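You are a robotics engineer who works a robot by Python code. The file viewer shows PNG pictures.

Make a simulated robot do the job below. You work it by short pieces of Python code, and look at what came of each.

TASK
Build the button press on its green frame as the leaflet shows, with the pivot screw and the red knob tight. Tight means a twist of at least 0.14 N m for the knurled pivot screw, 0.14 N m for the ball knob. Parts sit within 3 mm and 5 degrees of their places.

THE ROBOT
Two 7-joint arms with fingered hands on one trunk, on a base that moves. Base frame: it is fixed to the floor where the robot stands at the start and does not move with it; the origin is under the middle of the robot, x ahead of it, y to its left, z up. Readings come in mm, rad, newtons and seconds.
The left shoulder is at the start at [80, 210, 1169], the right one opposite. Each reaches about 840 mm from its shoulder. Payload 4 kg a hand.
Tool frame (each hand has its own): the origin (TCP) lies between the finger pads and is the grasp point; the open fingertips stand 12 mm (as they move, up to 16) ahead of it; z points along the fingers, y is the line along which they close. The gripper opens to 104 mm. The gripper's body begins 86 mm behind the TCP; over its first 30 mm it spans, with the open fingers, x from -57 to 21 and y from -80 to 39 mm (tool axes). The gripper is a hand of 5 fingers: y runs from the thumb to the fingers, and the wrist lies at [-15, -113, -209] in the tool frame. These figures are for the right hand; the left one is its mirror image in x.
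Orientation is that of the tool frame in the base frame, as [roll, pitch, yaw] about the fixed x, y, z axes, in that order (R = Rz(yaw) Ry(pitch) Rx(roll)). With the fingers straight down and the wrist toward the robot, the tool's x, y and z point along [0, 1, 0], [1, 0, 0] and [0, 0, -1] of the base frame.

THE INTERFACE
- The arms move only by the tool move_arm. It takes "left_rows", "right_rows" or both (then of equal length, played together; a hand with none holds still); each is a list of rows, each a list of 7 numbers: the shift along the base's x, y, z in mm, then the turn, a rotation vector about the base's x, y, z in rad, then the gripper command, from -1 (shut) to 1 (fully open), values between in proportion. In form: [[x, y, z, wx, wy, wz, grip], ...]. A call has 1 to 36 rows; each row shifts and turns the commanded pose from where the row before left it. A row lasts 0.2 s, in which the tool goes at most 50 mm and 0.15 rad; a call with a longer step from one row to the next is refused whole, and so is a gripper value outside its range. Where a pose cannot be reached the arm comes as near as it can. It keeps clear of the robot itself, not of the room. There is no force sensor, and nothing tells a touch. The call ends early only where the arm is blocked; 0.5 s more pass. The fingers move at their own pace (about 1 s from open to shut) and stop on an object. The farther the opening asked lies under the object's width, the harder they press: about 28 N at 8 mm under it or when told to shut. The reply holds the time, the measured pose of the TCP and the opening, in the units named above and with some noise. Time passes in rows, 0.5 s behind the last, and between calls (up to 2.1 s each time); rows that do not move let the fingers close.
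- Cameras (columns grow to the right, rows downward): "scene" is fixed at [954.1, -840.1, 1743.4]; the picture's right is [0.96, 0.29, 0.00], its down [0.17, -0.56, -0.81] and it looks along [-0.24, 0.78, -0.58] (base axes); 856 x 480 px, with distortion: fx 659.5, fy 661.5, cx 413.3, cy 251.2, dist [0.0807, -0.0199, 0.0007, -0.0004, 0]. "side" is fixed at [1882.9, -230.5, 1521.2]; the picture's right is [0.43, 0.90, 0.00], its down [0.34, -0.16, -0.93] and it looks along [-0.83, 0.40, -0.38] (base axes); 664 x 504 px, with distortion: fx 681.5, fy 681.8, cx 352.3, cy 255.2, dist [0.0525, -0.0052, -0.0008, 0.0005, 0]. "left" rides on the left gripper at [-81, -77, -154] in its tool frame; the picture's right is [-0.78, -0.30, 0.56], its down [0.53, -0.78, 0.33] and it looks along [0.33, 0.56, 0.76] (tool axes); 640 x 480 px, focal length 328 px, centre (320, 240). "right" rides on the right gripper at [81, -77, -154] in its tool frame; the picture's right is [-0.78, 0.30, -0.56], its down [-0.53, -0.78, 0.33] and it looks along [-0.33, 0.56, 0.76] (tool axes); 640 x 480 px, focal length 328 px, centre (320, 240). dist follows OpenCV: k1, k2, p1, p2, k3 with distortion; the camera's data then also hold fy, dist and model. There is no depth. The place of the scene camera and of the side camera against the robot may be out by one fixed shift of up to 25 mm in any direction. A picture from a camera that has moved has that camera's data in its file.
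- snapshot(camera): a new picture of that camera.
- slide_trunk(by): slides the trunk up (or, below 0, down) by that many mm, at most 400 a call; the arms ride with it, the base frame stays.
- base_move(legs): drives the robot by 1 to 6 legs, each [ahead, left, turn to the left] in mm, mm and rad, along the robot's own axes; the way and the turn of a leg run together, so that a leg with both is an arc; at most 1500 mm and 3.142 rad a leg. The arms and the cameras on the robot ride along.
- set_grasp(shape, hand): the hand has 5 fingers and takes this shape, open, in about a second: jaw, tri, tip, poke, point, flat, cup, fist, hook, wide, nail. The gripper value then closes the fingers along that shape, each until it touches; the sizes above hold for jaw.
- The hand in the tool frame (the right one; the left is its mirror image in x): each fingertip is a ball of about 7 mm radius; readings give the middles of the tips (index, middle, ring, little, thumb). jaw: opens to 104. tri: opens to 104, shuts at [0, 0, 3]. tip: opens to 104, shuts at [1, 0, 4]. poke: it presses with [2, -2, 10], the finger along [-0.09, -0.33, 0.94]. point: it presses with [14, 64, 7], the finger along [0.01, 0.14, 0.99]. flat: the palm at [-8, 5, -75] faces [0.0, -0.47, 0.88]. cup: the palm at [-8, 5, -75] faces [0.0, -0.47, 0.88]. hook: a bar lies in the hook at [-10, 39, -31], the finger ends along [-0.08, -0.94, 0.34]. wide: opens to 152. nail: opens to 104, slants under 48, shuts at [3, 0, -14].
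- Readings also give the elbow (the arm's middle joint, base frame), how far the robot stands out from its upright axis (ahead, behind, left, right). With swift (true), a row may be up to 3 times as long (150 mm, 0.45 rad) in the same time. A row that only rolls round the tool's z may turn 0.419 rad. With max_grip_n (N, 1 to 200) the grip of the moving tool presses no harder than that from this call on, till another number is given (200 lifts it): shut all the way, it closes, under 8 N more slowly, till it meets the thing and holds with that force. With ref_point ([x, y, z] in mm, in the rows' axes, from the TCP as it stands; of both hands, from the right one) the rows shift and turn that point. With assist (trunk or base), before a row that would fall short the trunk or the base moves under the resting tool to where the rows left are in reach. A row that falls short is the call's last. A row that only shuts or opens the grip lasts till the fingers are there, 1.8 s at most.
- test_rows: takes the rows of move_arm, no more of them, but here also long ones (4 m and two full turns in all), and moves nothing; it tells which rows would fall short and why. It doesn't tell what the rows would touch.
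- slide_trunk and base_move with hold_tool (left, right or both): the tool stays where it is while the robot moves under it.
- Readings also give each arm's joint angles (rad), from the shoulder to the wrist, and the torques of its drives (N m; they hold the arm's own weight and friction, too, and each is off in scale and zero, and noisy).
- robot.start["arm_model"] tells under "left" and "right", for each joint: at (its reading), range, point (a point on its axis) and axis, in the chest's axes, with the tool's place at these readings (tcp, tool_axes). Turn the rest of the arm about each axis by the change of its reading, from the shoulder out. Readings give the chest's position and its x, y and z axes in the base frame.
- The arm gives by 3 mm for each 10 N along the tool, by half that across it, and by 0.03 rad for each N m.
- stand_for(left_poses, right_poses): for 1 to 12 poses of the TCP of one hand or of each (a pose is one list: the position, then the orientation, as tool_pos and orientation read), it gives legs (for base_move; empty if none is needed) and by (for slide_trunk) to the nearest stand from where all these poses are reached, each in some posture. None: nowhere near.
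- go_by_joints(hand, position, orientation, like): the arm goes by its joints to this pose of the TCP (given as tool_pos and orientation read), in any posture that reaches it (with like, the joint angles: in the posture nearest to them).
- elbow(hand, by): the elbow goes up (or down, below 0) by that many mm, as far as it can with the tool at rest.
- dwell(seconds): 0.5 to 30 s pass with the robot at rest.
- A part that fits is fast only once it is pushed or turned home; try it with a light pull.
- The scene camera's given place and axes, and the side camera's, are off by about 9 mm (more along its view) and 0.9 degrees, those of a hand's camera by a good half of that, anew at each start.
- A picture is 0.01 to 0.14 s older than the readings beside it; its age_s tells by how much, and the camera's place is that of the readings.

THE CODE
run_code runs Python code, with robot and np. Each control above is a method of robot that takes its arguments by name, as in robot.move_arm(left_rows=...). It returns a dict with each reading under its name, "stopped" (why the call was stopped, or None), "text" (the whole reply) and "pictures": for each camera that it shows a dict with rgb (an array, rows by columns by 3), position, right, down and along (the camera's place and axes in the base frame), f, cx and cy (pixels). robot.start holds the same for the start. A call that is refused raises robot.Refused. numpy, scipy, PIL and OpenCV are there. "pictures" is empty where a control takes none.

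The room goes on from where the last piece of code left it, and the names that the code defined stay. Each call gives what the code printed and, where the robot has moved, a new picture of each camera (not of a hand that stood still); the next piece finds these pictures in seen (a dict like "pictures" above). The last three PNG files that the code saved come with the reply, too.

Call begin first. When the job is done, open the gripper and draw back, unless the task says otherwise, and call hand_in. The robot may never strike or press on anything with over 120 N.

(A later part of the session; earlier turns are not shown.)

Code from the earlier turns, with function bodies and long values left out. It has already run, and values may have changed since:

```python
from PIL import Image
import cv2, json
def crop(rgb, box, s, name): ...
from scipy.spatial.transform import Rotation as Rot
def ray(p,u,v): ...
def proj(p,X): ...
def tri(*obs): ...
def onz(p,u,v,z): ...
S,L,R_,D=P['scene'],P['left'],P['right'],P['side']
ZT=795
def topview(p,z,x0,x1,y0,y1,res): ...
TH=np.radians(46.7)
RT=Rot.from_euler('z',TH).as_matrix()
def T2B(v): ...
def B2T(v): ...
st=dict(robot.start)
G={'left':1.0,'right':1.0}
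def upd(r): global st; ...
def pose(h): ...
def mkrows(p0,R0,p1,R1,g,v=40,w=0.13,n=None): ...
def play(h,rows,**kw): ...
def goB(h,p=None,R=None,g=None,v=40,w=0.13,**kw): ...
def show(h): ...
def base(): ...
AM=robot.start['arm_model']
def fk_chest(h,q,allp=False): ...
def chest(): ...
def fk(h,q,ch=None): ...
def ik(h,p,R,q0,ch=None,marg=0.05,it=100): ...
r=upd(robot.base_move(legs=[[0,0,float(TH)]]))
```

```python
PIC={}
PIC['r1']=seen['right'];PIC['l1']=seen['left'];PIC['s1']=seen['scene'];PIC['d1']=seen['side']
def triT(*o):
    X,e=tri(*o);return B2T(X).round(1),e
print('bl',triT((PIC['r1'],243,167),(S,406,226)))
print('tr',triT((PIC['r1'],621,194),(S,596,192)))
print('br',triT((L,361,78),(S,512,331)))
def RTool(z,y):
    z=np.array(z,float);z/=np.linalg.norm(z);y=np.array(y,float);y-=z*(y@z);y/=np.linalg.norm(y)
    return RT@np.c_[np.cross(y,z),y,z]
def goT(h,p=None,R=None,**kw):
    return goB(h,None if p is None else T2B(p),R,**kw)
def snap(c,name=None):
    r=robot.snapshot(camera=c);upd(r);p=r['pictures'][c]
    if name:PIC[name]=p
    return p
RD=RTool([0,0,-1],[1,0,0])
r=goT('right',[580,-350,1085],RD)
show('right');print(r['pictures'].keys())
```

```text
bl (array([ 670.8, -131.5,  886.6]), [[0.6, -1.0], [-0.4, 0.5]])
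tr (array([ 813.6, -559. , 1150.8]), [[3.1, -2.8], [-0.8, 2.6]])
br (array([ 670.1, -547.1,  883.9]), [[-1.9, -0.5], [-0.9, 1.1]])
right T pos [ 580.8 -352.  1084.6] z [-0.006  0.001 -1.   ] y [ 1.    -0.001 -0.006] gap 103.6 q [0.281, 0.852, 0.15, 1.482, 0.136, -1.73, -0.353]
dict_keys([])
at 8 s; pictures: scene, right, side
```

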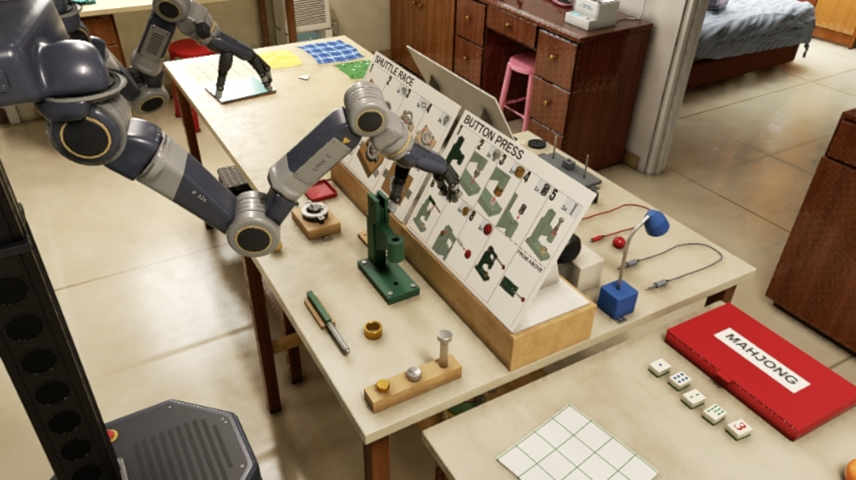

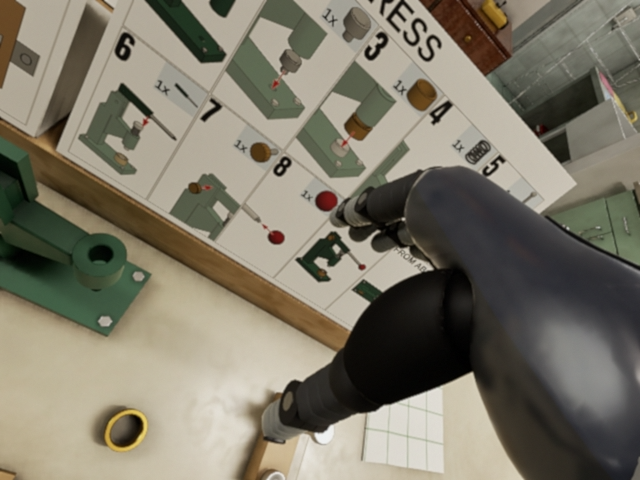

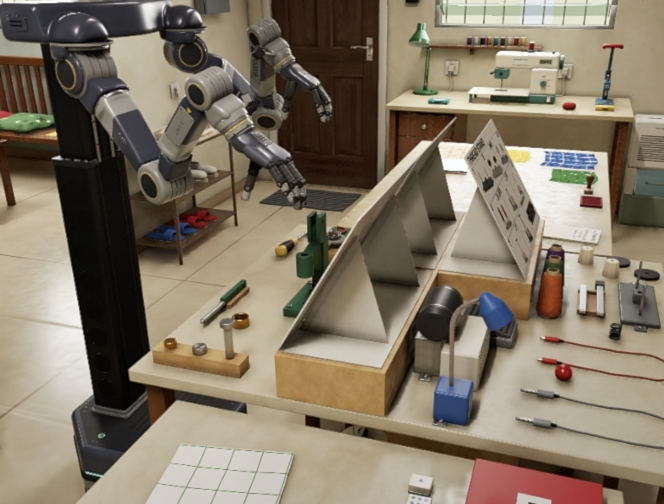

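```python
PIC['r2']=seen['right']
def planeview(p,O,ex,ey,w,hh,s):
    xs=np.arange(0,w,1/s);ys=np.arange(0,hh,1/s)
    X,Y=np.meshgrid(xs,ys);Pn=(np.array(O)+X[...,None]*np.array(ex)+Y[...,None]*np.array(ey))@RT.T
    uv=proj(p,Pn).astype(np.float32)
    return cv2.remap(np.asarray(p['rgb']),uv[...,0],uv[...,1],cv2.INTER_CUBIC)
LO=np.array([813.6,-125,1150.8]);Ley=np.array([670.5-813.6,0,885-1150.8]);Ley/=np.linalg.norm(Ley)
r=goT('right',[600,-390,965],RD);snap('right','r3')
Image.fromarray(planeview(PIC['r3'],LO+Ley*150,[0,-1,0],Ley,300,160,5)).save('a.png')
Image.fromarray(planeview(PIC['r2'],LO,[0,-1,0],Ley,440,310,3)).save('b.png')
Image.fromarray(planeview(L,LO,[0,-1,0],Ley,440,310,3)).save('c.png')
```

```text
at 10 s; pictures: scene, right, side, a.png, b.png, c.png
```

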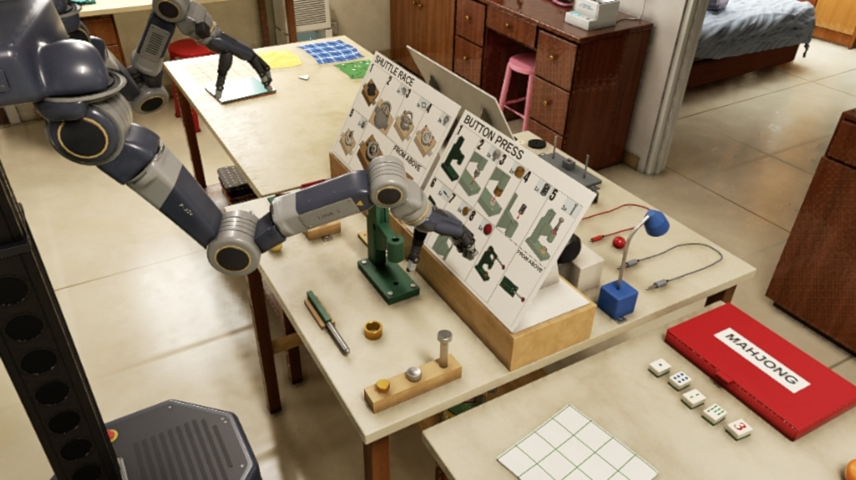

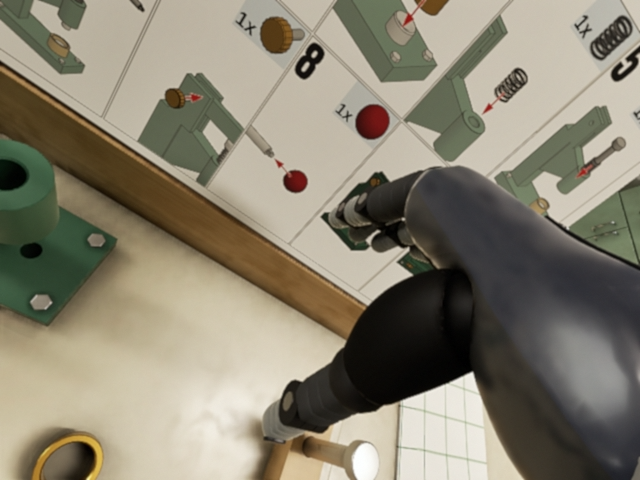

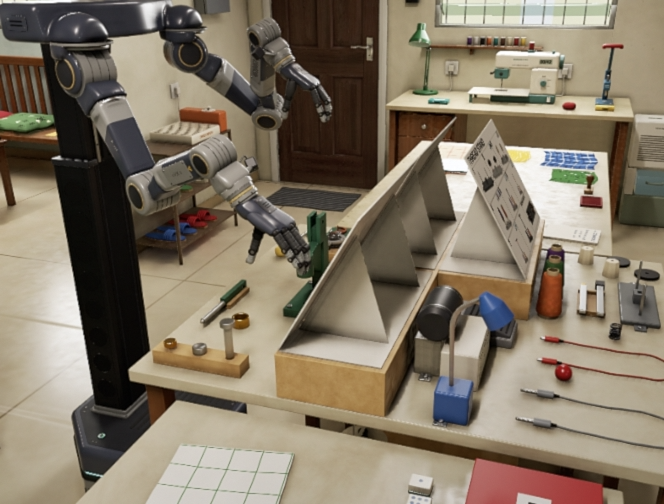

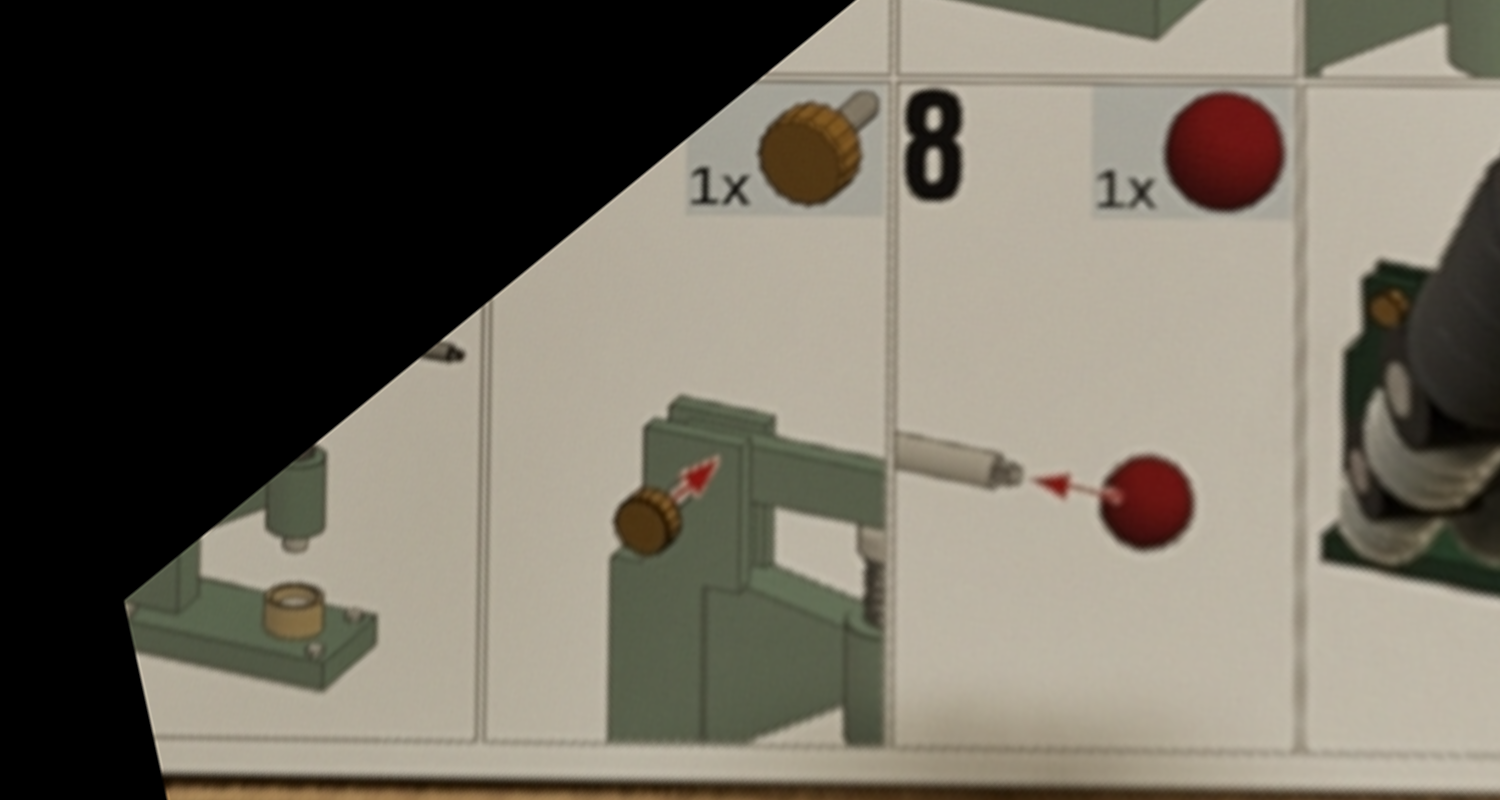

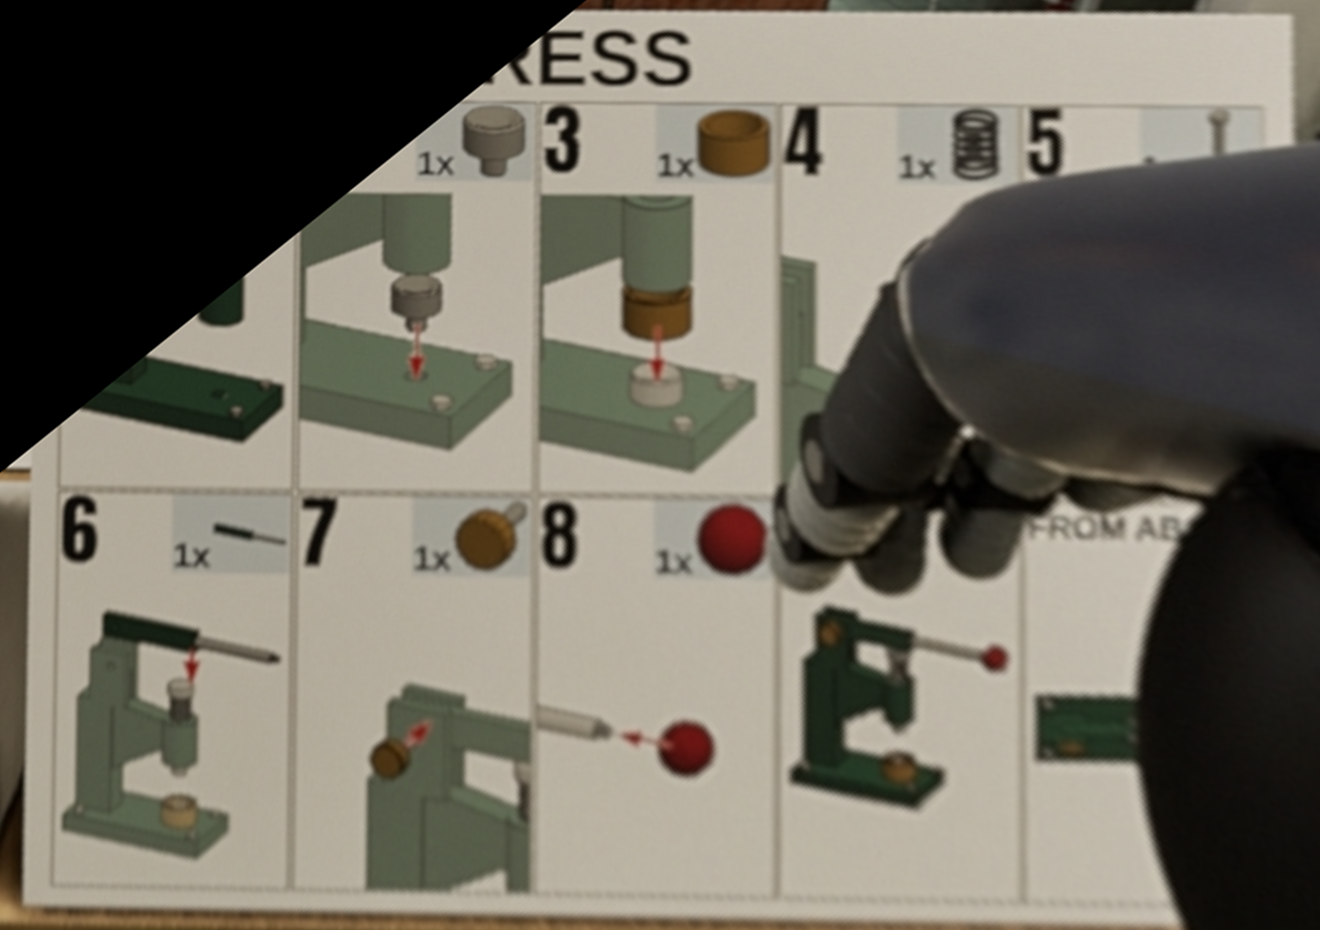

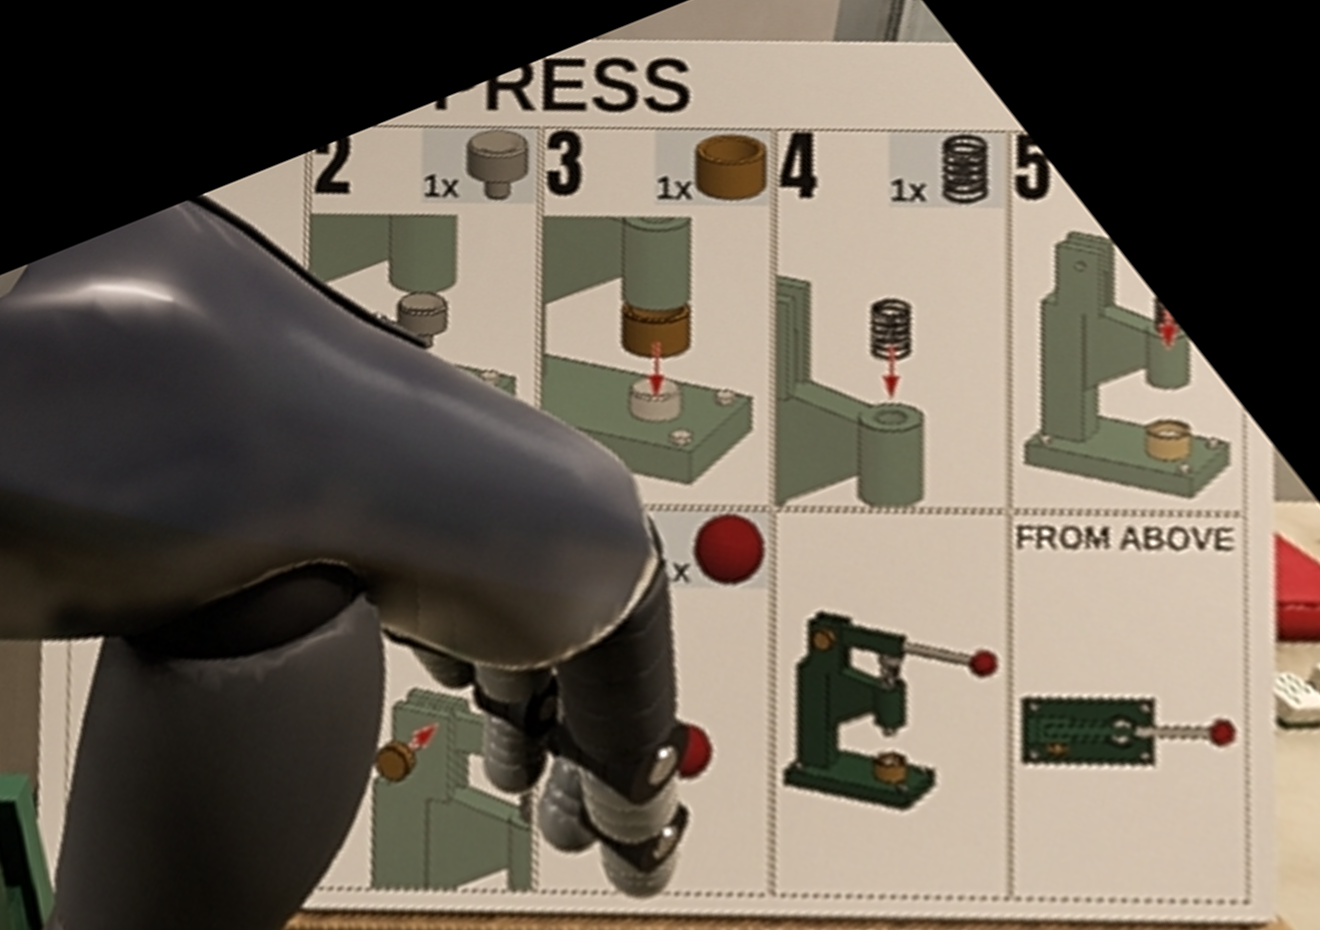

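```python
def rotT(rx=0,ry=0,rz=0):
    return RT@Rot.from_euler('xyz',np.radians([rx,ry,rz])).as_matrix()@RT.T
def test(h,p,R):
    p0,R0=pose(h);rows=mkrows(p0,R0,T2B(p),R,G[h],v=200,w=0.5)
    return robot.test_rows(**{h+'_rows':rows})['text']
CAL={'right':[],'left':[]}
goT('right',[580,-370,1090],RD)
poses=[([580,-370,1090],(0,0,0)),([560,-380,1090],(0,-25,0)),([560,-300,1100],(0,-20,35)),([520,-250,1110],(0,-15,65)),([540,-380,1090],(-25,-20,20)),([540,-300,1100],(25,-20,20)),([520,-200,1100],(10,-35,-20)),([520,-130,1100],(0,-10,-25)),([480,-300,1090],(0,-10,10))]
for p,e in poses:
    r=goT('right',p,rotT(*e)@RD)
    upd(robot.dwell(seconds=0.5))
    pc=snap('right');pc['tool']=pose('right');CAL['right'].append(pc);show('right')
    if r.get('stopped'):break
W=np.vstack([np.hstack([np.asarray(c['rgb']) for c in CAL['right'][i:i+3]]) for i in (0,3,6)]);Image.fromarray(W).resize((1440,1080)).save('a.png')
```

```text
right T pos [ 580.2 -369.4 1090.7] z [-0.001  0.009 -1.   ] y [ 1.     0.008 -0.001] gap 103.6 q [0.325, 0.881, 0.157, 1.445, 0.166, -1.733, -0.394]
right T pos [ 561.8 -380.1 1089.4] z [ 0.422 -0.003 -0.907] y [ 0.907 -0.006  0.422] gap 103.6 q [0.332, 0.532, 0.298, 1.782, 0.435, -1.375, -0.532]
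right T pos [ 560.  -302.3 1100.2] z [ 0.282  0.199 -0.938] y [0.766 0.543 0.345] gap 103.6 q [0.387, 0.726, 0.223, 1.557, 0.771, -1.74, -0.857]
right T pos [ 520.  -249.6 1109.5] z [ 0.113  0.232 -0.966] y [0.413 0.874 0.258] gap 103.6 q [0.494, 0.845, -0.042, 1.435, 1.075, -1.981, -0.986]
right T pos [ 538.8 -380.5 1091. ] z [ 0.433 -0.29  -0.854] y [0.884 0.321 0.34 ] gap 103.6 q [0.613, 0.459, -0.099, 1.901, 0.457, -1.344, -0.782]
right T pos [ 542.1 -299.  1099.8] z [ 0.146  0.504 -0.852] y [0.882 0.325 0.343] gap 103.6 q [0.572, 0.7, 0.073, 1.477, 1.019, -1.723, -0.499]
right T pos [ 518.8 -199.3 1098.8] z [ 0.59  -0.028 -0.807] y [ 0.771 -0.276  0.573] gap 103.6 q [0.04, 0.11, -0.206, 2.182, -0.384, -1.082, 0.473]
right T pos [ 518.8 -130.6 1099.9] z [ 0.161 -0.076 -0.984] y [ 0.889 -0.421  0.179] gap 103.6 q [-0.211, 0.637, -0.253, 1.88, -0.49, -1.888, 0.593]
right T pos [ 480.6 -298.6 1090.3] z [ 0.17   0.028 -0.985] y [0.97  0.173 0.173] gap 103.6 q [0.396, 0.52, 0.082, 2.014, 0.44, -1.812, -0.394]
at 30 s; pictures: scene, right, side, a.png
```

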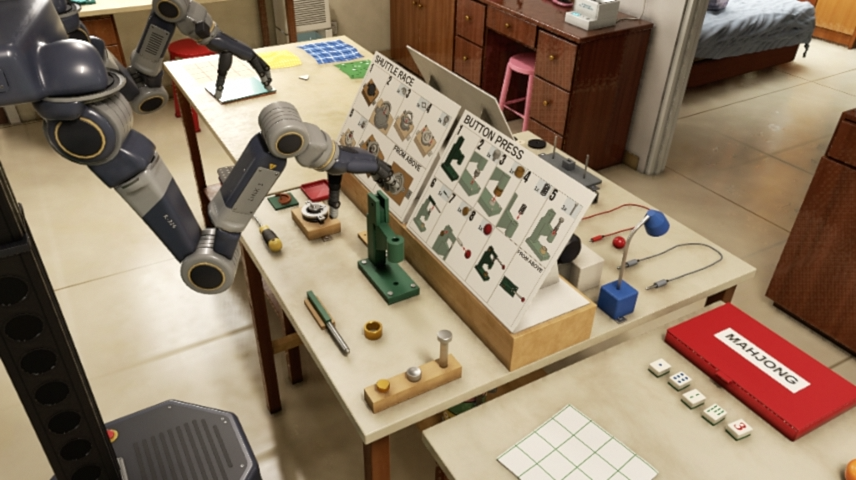

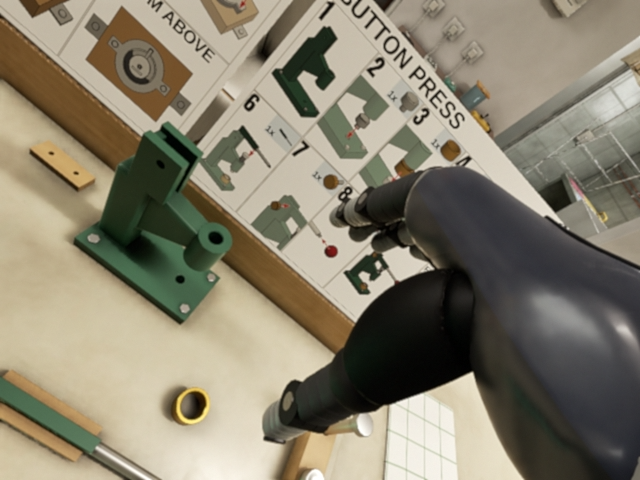

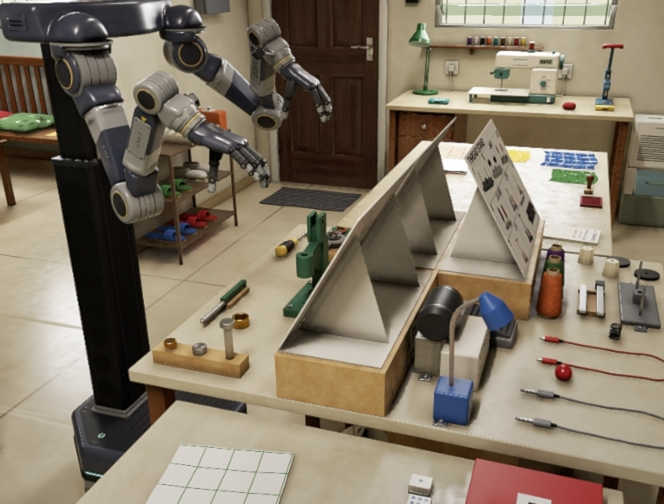

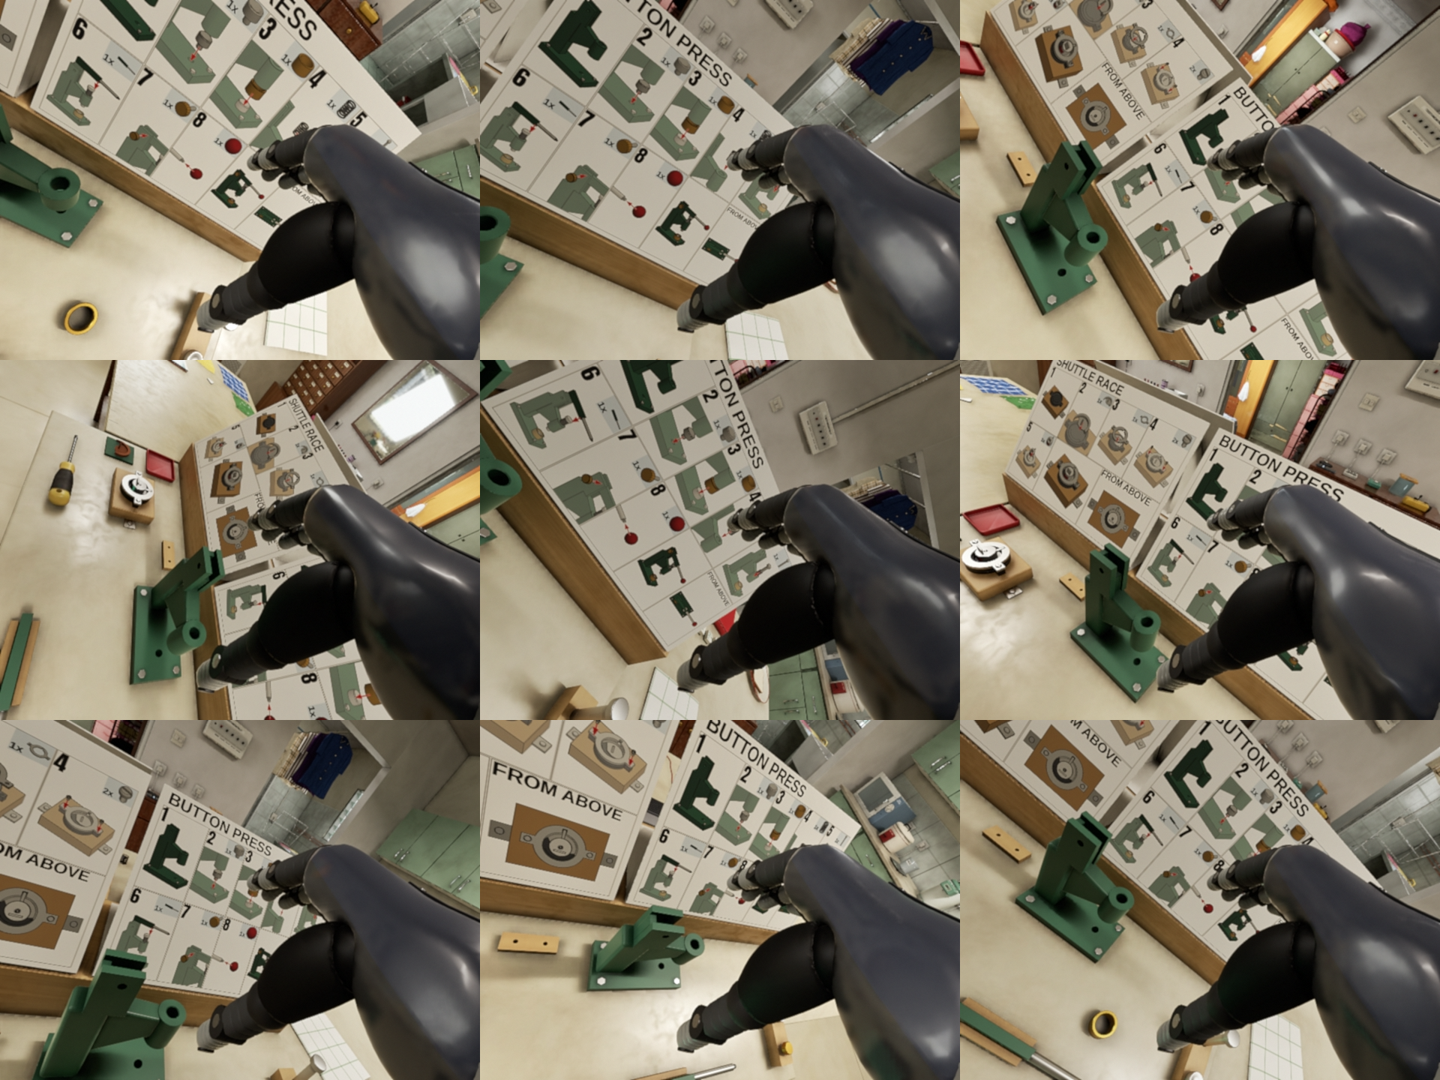

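```python
goT('right',[480,-430,1090],rotT(0,-10,0)@RD)
poses=[([540,180,1110],(0,-10,0)),([560,100,1100],(0,-25,0)),([560,60,1100],(0,-20,-35)),([520,50,1110],(0,-15,-60)),([540,100,1100],(25,-20,-20)),([540,40,1100],(-25,-20,-20)),([520,0,1100],(-10,-35,15)),([540,-60,1100],(0,-15,-10)),([560,-120,1100],(0,-25,-30)),([480,150,1100],(0,-10,-10))]
for p,e in poses:
    r=goT('left',p,rotT(*e)@RD)
    upd(robot.dwell(seconds=0.5))
    pc=snap('left');pc['tool']=pose('left');CAL['left'].append(pc);show('left')
    if r.get('stopped'):break
W=np.vstack([np.hstack([np.asarray(c['rgb']) for c in CAL['left'][i:i+3]]) for i in (0,3,6)]);Image.fromarray(W).resize((1440,1080)).save('a.png')
```

```text
left T pos [ 539.   180.  1108.4] z [ 0.177  0.001 -0.984] y [0.984 0.003 0.177] gap 104.0 q [0.756, 0.984, -1.059, 1.936, 0.499, -1.578, 0.675]
left T pos [ 560.2  102.6 1101.8] z [ 0.424 -0.004 -0.906] y [ 0.906 -0.004  0.424] gap 104.0 q [0.611, 0.88, -1.241, 1.95, 0.072, -1.41, 0.902]
left T pos [ 560.1   56.8 1101. ] z [ 0.281 -0.192 -0.94 ] y [ 0.772 -0.537  0.341] gap 104.0 q [0.719, 1.038, -1.218, 1.801, 0.815, -1.03, 0.293]
left T pos [ 519.7   49.1 1109.3] z [ 0.13  -0.232 -0.964] y [ 0.481 -0.835  0.266] gap 104.0 q [0.744, 1.134, -1.176, 1.695, 1.389, -1.096, -0.279]
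left T pos [ 539.4  100.7 1100.1] z [ 0.43   0.292 -0.854] y [ 0.886 -0.321  0.336] gap 104.0 q [0.571, 1.105, -1.431, 1.976, 0.145, -1.539, 0.744]
left T pos [ 539.5   39.4 1100.4] z [ 0.145 -0.502 -0.853] y [ 0.883 -0.322  0.34 ] gap 104.0 q [0.798, 0.894, -1.201, 1.819, 0.93, -0.935, 0.471]
left T pos [5.1910e+02 2.0000e-01 1.0985e+03] z [ 0.589 -0.016 -0.808] y [0.792 0.21  0.574] gap 104.0 q [0.175, 0.754, -1.288, 1.888, -0.476, -1.669, 1.306]
left T pos [ 541.8  -59.4 1102. ] z [ 0.253 -0.049 -0.966] y [ 0.953 -0.161  0.258] gap 104.0 q [0.042, 1.002, -1.021, 1.667, 0.178, -1.576, 0.915]
left T pos [ 559.8 -120.3 1099.9] z [ 0.364 -0.212 -0.907] y [ 0.784 -0.457  0.421] gap 104.0 q [0.093, 0.972, -1.086, 1.6, 0.248, -1.119, 0.705]
left T pos [ 477.6  147.5 1098.9] z [ 0.177 -0.027 -0.984] y [ 0.969 -0.171  0.179] gap 104.0 q [0.78, 0.801, -1.04, 2.149, 0.485, -1.644, 0.52]
at 54 s; pictures: scene, right, left, side, a.png
```

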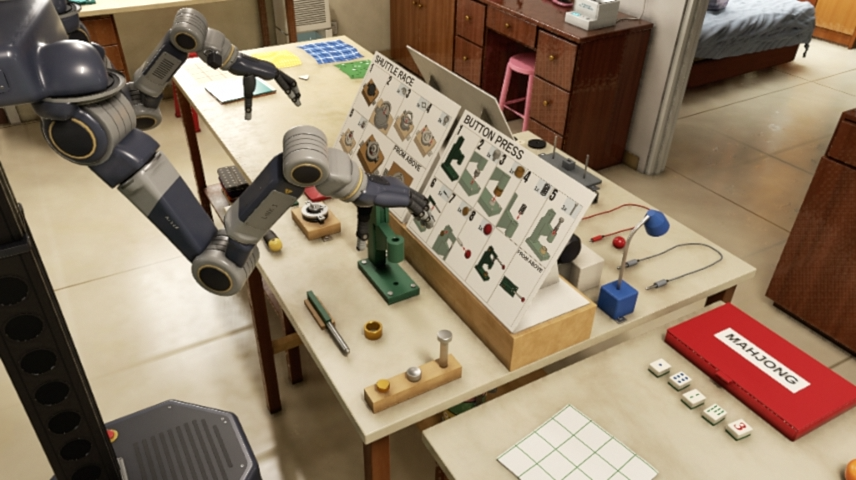

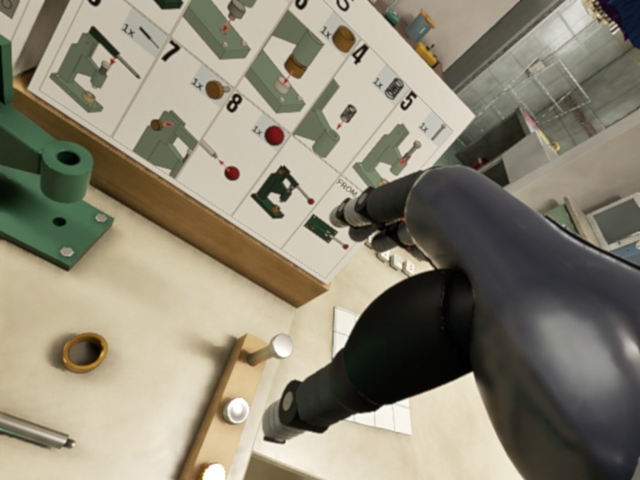

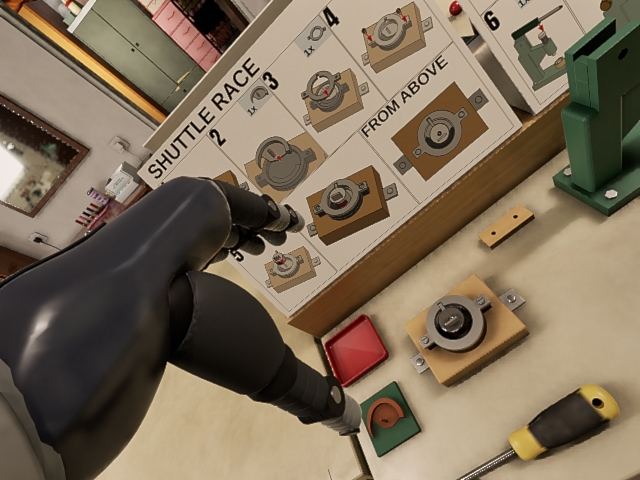

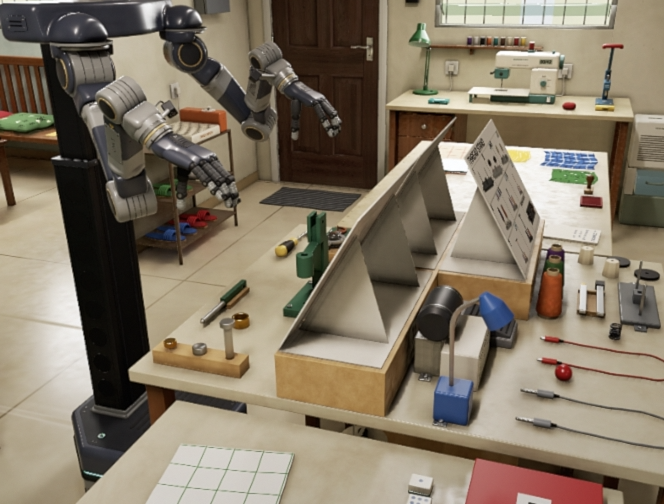

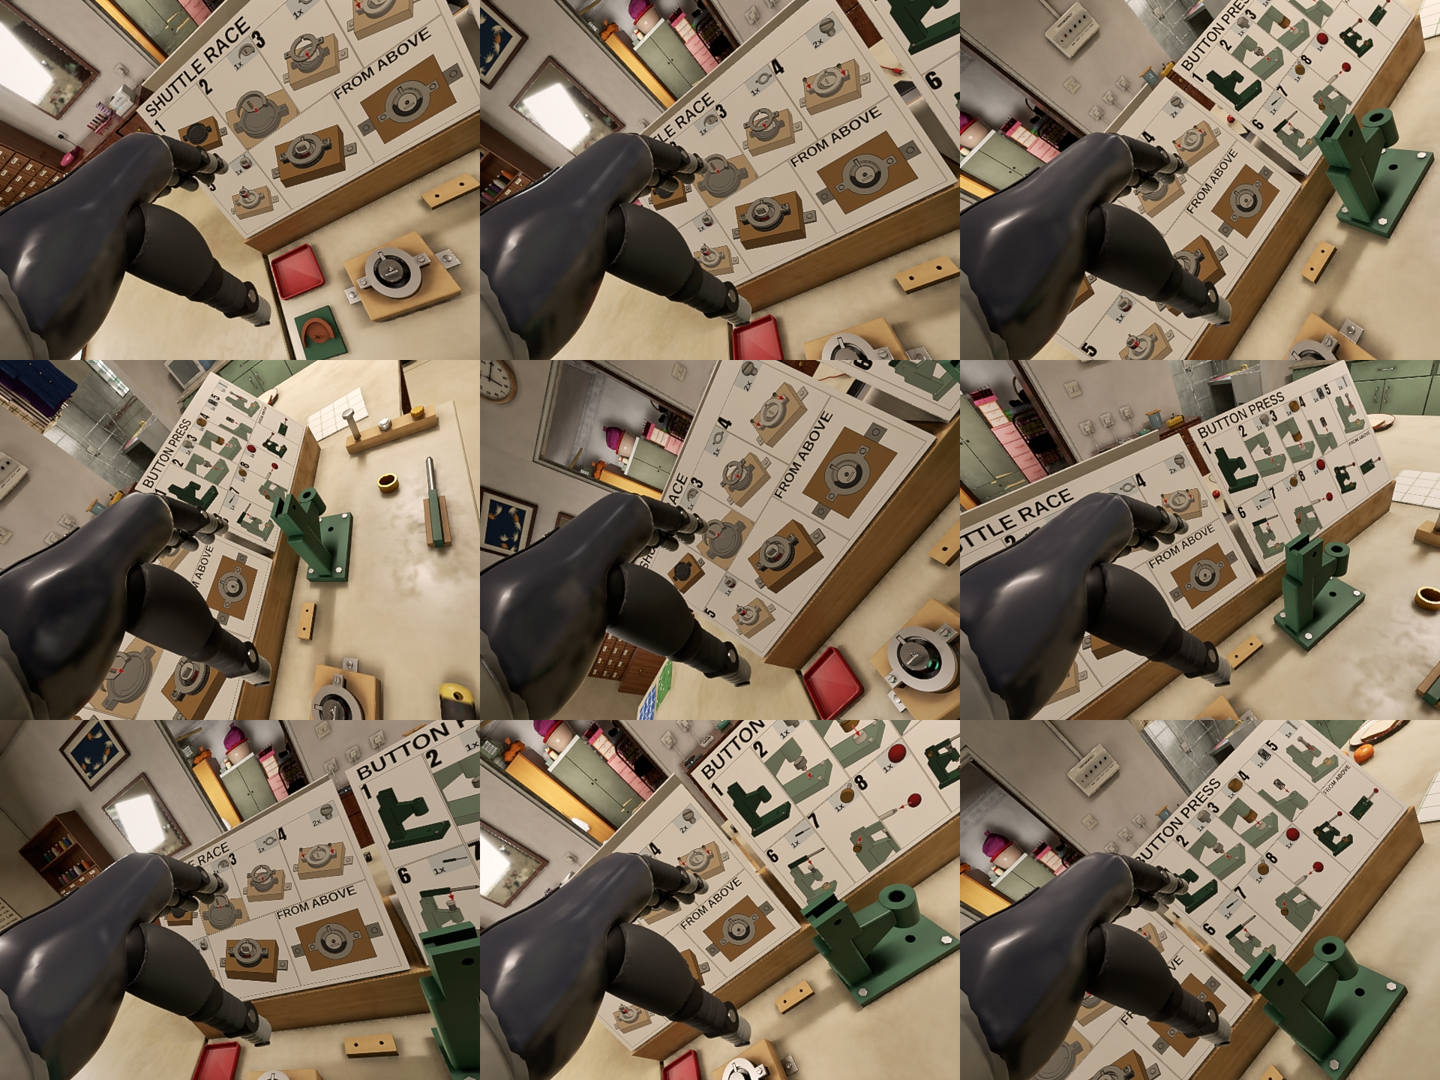

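```python
from scipy.optimize import least_squares
from scipy.sparse import lil_matrix
from scipy.sparse.csgraph import connected_components
import scipy.sparse as sp
mk=np.full((480,640),255,np.uint8)
cv2.fillPoly(mk,[np.array([[250,400],[330,345],[360,285],[420,265],[320,245],[320,195],[420,155],[480,155],[640,240],[640,480],[490,480],[465,390],[330,440],[255,455]])],0)
MASK={'right':mk,'left':mk[:,::-1].copy()}
sift=cv2.SIFT_create(contrastThreshold=0.02)
def feats(p,h):
    g=cv2.cvtColor(np.asarray(p['rgb']),cv2.COLOR_RGB2GRAY)
    k,d=sift.detectAndCompute(g,MASK.get(h))
    d=np.sqrt(d/(d.sum(1,keepdims=True)+1e-9))
    return np.array([x.pt for x in k])-0.25+0.5,d   # pixel-edge convention guess
views=[(h,c) for h in('right','left') for c in CAL[h]]+[('right',PIC[k]) for k in('r1','r2','r3')]+[('left',PIC['l1'])]
FE=[feats(c,h) for h,c in views]
def camRt(p): return np.c_[p['right'],p['down'],p['along']],np.array(p['position'],float)
def nrm(p,uv): return np.c_[(uv[:,0]-p['cx'])/p['f'],(uv[:,1]-p['cy'])/p['f'],np.ones(len(uv))]
bf=cv2.BFMatcher()
off=np.cumsum([0]+[len(f[0]) for f in FE]);E=[]
for i in range(len(views)):
    for j in range(i):
        m=[a for a,b in bf.knnMatch(FE[i][1],FE[j][1],k=2) if a.distance<0.72*b.distance]
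        if len(m)<15:continue
        ia=np.array([a.queryIdx for a in m]);ja=np.array([a.trainIdx for a in m])
        Ri,ti=camRt(views[i][1]);Rj,tj=camRt(views[j][1])
        di=nrm(views[i][1],FE[i][0][ia])@Ri.T;dj=nrm(views[j][1],FE[j][0][ja])@Rj.T
        n=np.cross(di,tj-ti);n/=np.linalg.norm(n,axis=1,keepdims=True)
        ok=np.abs((n*dj).sum(1))*328<14
        if ok.sum()<15:continue
        ia,ja=ia[ok],ja[ok]
        F,inl=cv2.findFundamentalMat(FE[i][0][ia],FE[j][0][ja],cv2.FM_RANSAC,1.0,0.999)
        if inl is None:continue
        inl=inl.ravel()>0
        E+=list(zip(off[i]+ia[inl],off[j]+ja[inl]))
E=np.array(E);N=off[-1]
nc,lab=connected_components(sp.coo_matrix((np.ones(len(E)),(E[:,0],E[:,1])),shape=(N,N)),directed=False)
vid=np.repeat(np.arange(len(views)),np.diff(off));UV=np.vstack([f[0] for f in FE])
tracks=[];X0=[]
for l in np.where(np.bincount(lab)>=4)[0]:
    idx=np.where(lab==l)[0]
    if len(set(vid[idx]))<len(idx):continue
    X,e=tri(*[(views[vid[k]][1],*UV[k]) for k in idx])
    if np.abs(e).max()<14 and all((X-views[vid[k]][1]['position'])@views[vid[k]][1]['along']>50 for k in idx) and np.linalg.norm(X)<6000:tracks.append(idx);X0.append(X)
print(len(tracks),np.bincount(vid[np.concatenate(tracks)]))
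```

```text
834 [262 315 288 113 293 239 312 335 290 180 218 309 177 210 260 226 202 224
 190 267 274  81 125]
at 54 s; pictures: none, as the robot has not moved
```

```python
def BA(views,tracks,X0,vid,UV,iters=15,sig_t=0.5,sig_r=0.002,fitf=False):
    nv=len(views);hi=np.array([0 if h=='right' else 1 for h,c in views])
    R0=np.array([Rot.from_matrix(camRt(c)[0]).as_matrix() for h,c in views]);t0=np.array([camRt(c)[1] for h,c in views])
    oi=np.concatenate(tracks);ov=vid[oi];op=np.repeat(np.arange(len(tracks)),[len(t) for t in tracks]);uv=UV[oi]
    nc=14+6*nv
    def res(c,X):
        m=c[:12].reshape(2,6);d=c[14:].reshape(nv,6)
        R=R0@Rot.from_rotvec(m[hi,3:]).as_matrix()@Rot.from_rotvec(d[:,3:]).as_matrix();t=t0+np.einsum('nij,nj->ni',R0,m[hi,:3]+d[:,:3])
        Y=np.einsum('nji,nj->ni',R[ov],X[op]-t[ov])
        f=(328.2+c[12:14])[hi[ov]]
        return (Y[:,:2]/Y[:,2:]*f[:,None]+[320,240]-uv)
    c=np.zeros(nc);X=np.array(X0,float)
    pw=np.r_[np.tile([1/6]*3+[1/0.012]*3,2),[1/2 if fitf else 1e3]*2,np.tile([1/sig_t]*3+[1/sig_r]*3,nv)]
    no=len(oi)
    for it in range(iters):
        r=res(c,X);e=np.linalg.norm(r,axis=1);w=1/0.5/np.sqrt(1+(e/(0.7 if it>2 else 5))**2)
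        Jc=np.zeros((no,2,nc))
        for k in range(14):
            h_=1e-3 if (k>=12 or k%6<3) else 1e-6;cc=c.copy();cc[k]+=h_;Jc[:,:,k]=(res(cc,X)-r)/h_
        for k in range(6):
            h_=1e-3 if k<3 else 1e-6;cc=c.copy();cc[14+k::6]+=h_;Jc[np.arange(no),:,14+6*ov+k]=(res(cc,X)-r)/h_
        Jx=np.zeros((no,2,3))
        for k in range(3):
            XX=X.copy();XX[:,k]+=1e-3;Jx[:,:,k]=(res(c,XX)-r)/1e-3
        Jc*=w[:,None,None];Jx*=w[:,None,None];rw=r*w[:,None]
        Jf=Jc.reshape(-1,nc);H=Jf.T@Jf+np.diag(pw**2);g=Jf.T@rw.ravel()+pw**2*c
        V=np.zeros((len(X),3,3));np.add.at(V,op,np.einsum('nki,nkj->nij',Jx,Jx));V+=1e-7*np.eye(3)
        Wm=np.zeros((len(X),nc,3));np.add.at(Wm,op,np.einsum('nki,nkj->nij',Jc,Jx))
        gx=np.zeros((len(X),3));np.add.at(gx,op,np.einsum('nki,nk->ni',Jx,rw))
        Vi=np.linalg.inv(V);WV=Wm@Vi
        Hs=H-np.einsum('pik,pjk->ij',WV,Wm,optimize=True);gs=g-np.einsum('pik,pk->i',WV,gx)
        dc=-np.linalg.solve(Hs,gs);dX=-np.einsum('pij,pj->pi',Vi,gx+np.einsum('pik,i->pk',Wm,dc))
        c+=dc;X+=dX
    e=np.linalg.norm(res(c,X),axis=1)
    print('median err',np.median(e).round(2),'mount',c[:12].reshape(2,6).round(4),'df',c[12:14].round(2),'sd',np.sqrt(np.diag(np.linalg.inv(Hs)))[:14].round(4))
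    print('pose dev rms',c[14:].reshape(nv,6).std(0).round(4))
    return c,X
np.set_printoptions(suppress=True,linewidth=170)
c_,X_=BA(views,tracks,X0,vid,UV,fitf=True)
c_,X_=BA(views,tracks,X0,vid,UV)
print(c_[14:].reshape(-1,6).round(4))
```

```text
median err 0.22 mount [[-0.4071  0.3432 10.0053 -0.0051 -0.0067 -0.0079]
 [ 4.6697 -2.3216 -0.4293 -0.0003  0.0026 -0.0102]] df [0.12 0.15] sd [0.4392 0.4239 0.5774 0.0012 0.0011 0.0011 0.467  0.4735 0.574  0.0012 0.0012 0.0011 0.3295 0.3204]
pose dev rms [0.4427 0.5298 0.5691 0.0012 0.0009 0.0008]
median err 0.22 mount [[-0.4039  0.3438 10.0959 -0.0052 -0.0067 -0.0079]
 [ 4.6485 -2.3005 -0.2885 -0.0003  0.0026 -0.0101]] df [0. 0.] sd [0.4342 0.4237 0.466  0.0012 0.0011 0.0011 0.4576 0.4712 0.4863 0.0012 0.0011 0.0011 0.001  0.001 ]
pose dev rms [0.4442 0.5301 0.5672 0.0012 0.0009 0.0008]
[[ 0.4095  0.0216  0.2233  0.0005  0.0014 -0.0006]
 [ 0.4419 -0.8688 -0.3051  0.0013  0.0006  0.0008]
 [-0.5624  0.7969 -1.4094  0.0001 -0.0006  0.001 ]
 [ 0.076  -0.3685  0.2873 -0.0008 -0.0013  0.0004]
 [ 0.0695  0.0188 -0.2337  0.0015 -0.0003 -0.0001]
 [-0.35   -0.1556  0.391  -0.0006 -0.0007  0.0005]
 [ 0.1562  0.1064 -0.4401  0.0009 -0.0008 -0.0007]
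 [ 0.706   0.8016  0.8206 -0.0018  0.0012 -0.0002]
 [-0.4119  0.756  -0.4381 -0.0022 -0.0002 -0.0004]
 [ 0.0896 -0.0278 -0.7371  0.0011  0.001   0.0009]
 [ 0.5853 -0.515  -0.3816  0.0018  0.001   0.0003]
 [-0.8766  1.0597 -0.6159 -0.0003 -0.0001  0.0001]
 [-0.2694  0.5283  0.4315 -0.0019 -0.0021 -0.0011]
 [-0.2707  0.2594  0.0021 -0.0008  0.      0.0013]
 [ 0.0487 -0.9409 -0.4752  0.0011  0.0002  0.0006]
 [ 0.3764 -0.3485  0.7065  0.0002 -0.0007 -0.0003]
 [ 0.9511 -0.47    0.8963  0.      0.0001 -0.0019]
 [-0.671   0.2577 -0.3002 -0.001   0.0014 -0.0002]
 [ 0.0077  0.2889  0.6299 -0.0017 -0.0012 -0.0006]
 [-0.4461 -0.0539  0.4331 -0.0004  0.0001  0.0005]
 [ 0.1301 -0.4675  0.0842 -0.0004 -0.0004 -0.0012]
 [-0.2214 -0.5847  0.657   0.0017  0.0008 -0.0002]
 [ 0.0612 -0.1078 -0.1583  0.0015  0.0004  0.0007]]
at 54 s; pictures: none, as the robot has not moved
```

```python
MOUNT={'right':c_[:6].copy(),'left':c_[6:12].copy()}
MAPX=X_.copy();DESC=np.vstack([f[1] for f in FE])
MAPD=np.vstack([DESC[t] for t in tracks]);MAPI=np.repeat(np.arange(len(tracks)),[len(t) for t in tracks])
def fix(p,h,d=None):
    if p.get('fixed'):return p
    R,t=camRt(p);R=Rot.from_matrix(R).as_matrix();m=MOUNT[h];d=np.zeros(6) if d is None else d
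    t=t+R@(m[:3]+d[:3]);R=R@Rot.from_rotvec(m[3:]).as_matrix()@Rot.from_rotvec(d[3:]).as_matrix()
    q=dict(p);q.update(position=t,right=R[:,0],down=R[:,1],along=R[:,2],fixed=True);return q
V=[fix(c,h,c_[14+6*i:20+6*i]) for i,(h,c) in enumerate(views)]
FIXED={}
def snap(c,name=None):
    r=robot.snapshot(camera=c);upd(r);p=r['pictures'][c]
    if c in MOUNT: p=fix(p,c);p['tool']=pose(c);p['tips']=np.array(st[c+'_fingertips'])
    elif c in FIXED: p=dict(p);p.update(FIXED[c])
    if name:PIC[name]=p
    return p
def projT(p,X): return proj(p,np.asarray(X,float)@RT.T)
from PIL import ImageDraw
def tile(p,cen,half,size=500,lines=(),pts=(),grid=True,gain=1.0):
    # crop round pixel cen, with overlays given in table frame
    cu,cv_=int(round(cen[0])),int(round(cen[1]));x0,y0=cu-half,cv_-half;s=size/(2*half)
    a=np.asarray(p['rgb'])
    if gain!=1:a=(255*(a/255.)**(1/gain)).astype(np.uint8)
    im=Image.fromarray(a).crop((x0,y0,x0+2*half,y0+2*half)).resize((size,size),Image.BICUBIC);d=ImageDraw.Draw(im)
    if grid:
        stp=10 if half<=60 else (20 if half<=130 else 50)
        for u in range(-(-x0//stp)*stp,x0+2*half,stp):d.line([((u-x0)*s,0),((u-x0)*s,6)],fill=(255,0,0));d.text(((u-x0)*s+2,5),str(u),fill=(255,0,0))
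        for v in range(-(-y0//stp)*stp,y0+2*half,stp):d.line([(0,(v-y0)*s),(6,(v-y0)*s)],fill=(255,0,0));d.text((7,(v-y0)*s-5),str(v),fill=(255,0,0))
    for ln in lines:
        uv=(projT(p,ln)-[x0,y0])*s;d.line([tuple(x) for x in uv],fill=(255,0,255),width=1)
    for X in pts:
        u,v=(projT(p,X)-[x0,y0])*s;d.line([(u-5,v),(u+5,v)],fill=(0,255,255));d.line([(u,v-5),(u,v+5)],fill=(0,255,255))
    return im
def sheet(ims,name='a.png',cols=3):
    w,h=ims[0].size;n=len(ims);cols=min(cols,n);W=Image.new('RGB',(w*cols,h*(-(-n//cols))))
    for i,im in enumerate(ims):W.paste(im,(w*(i%cols),h*(i//cols)))
    W.save(name)
def look(ps,X,rad,name='a.png',size=500,cols=3,**kw):
    ims=[]
    for p in ps:
        dist=(T2B(X)-p['position'])@p['along'];ims.append(tile(p,projT(p,X),max(10,int(rad*p['f']/dist)),size,**kw))
    sheet(ims,name,cols)
def circ(c,r,ax=(0,0,1),n=48):
    ax=np.array(ax,float);ax/=np.linalg.norm(ax);e1=np.cross(ax,[1,0,0] if abs(ax[0])<0.9 else [0,1,0]);e1/=np.linalg.norm(e1);e2=np.cross(ax,e1)
    t=np.linspace(0,2*np.pi,n+1);return np.array(c)+r*(np.cos(t)[:,None]*e1+np.sin(t)[:,None]*e2)
fv=[V[i] for i in (0,2,8,20,16,17)]
look(fv,[590,-230,900],100,gain=1.4)
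look([V[i] for i in (2,5,6,8,11,14)],[590,-150,980],60,'b.png',gain=1.5)
```

```text
at 54 s; pictures: a.png, b.png
```

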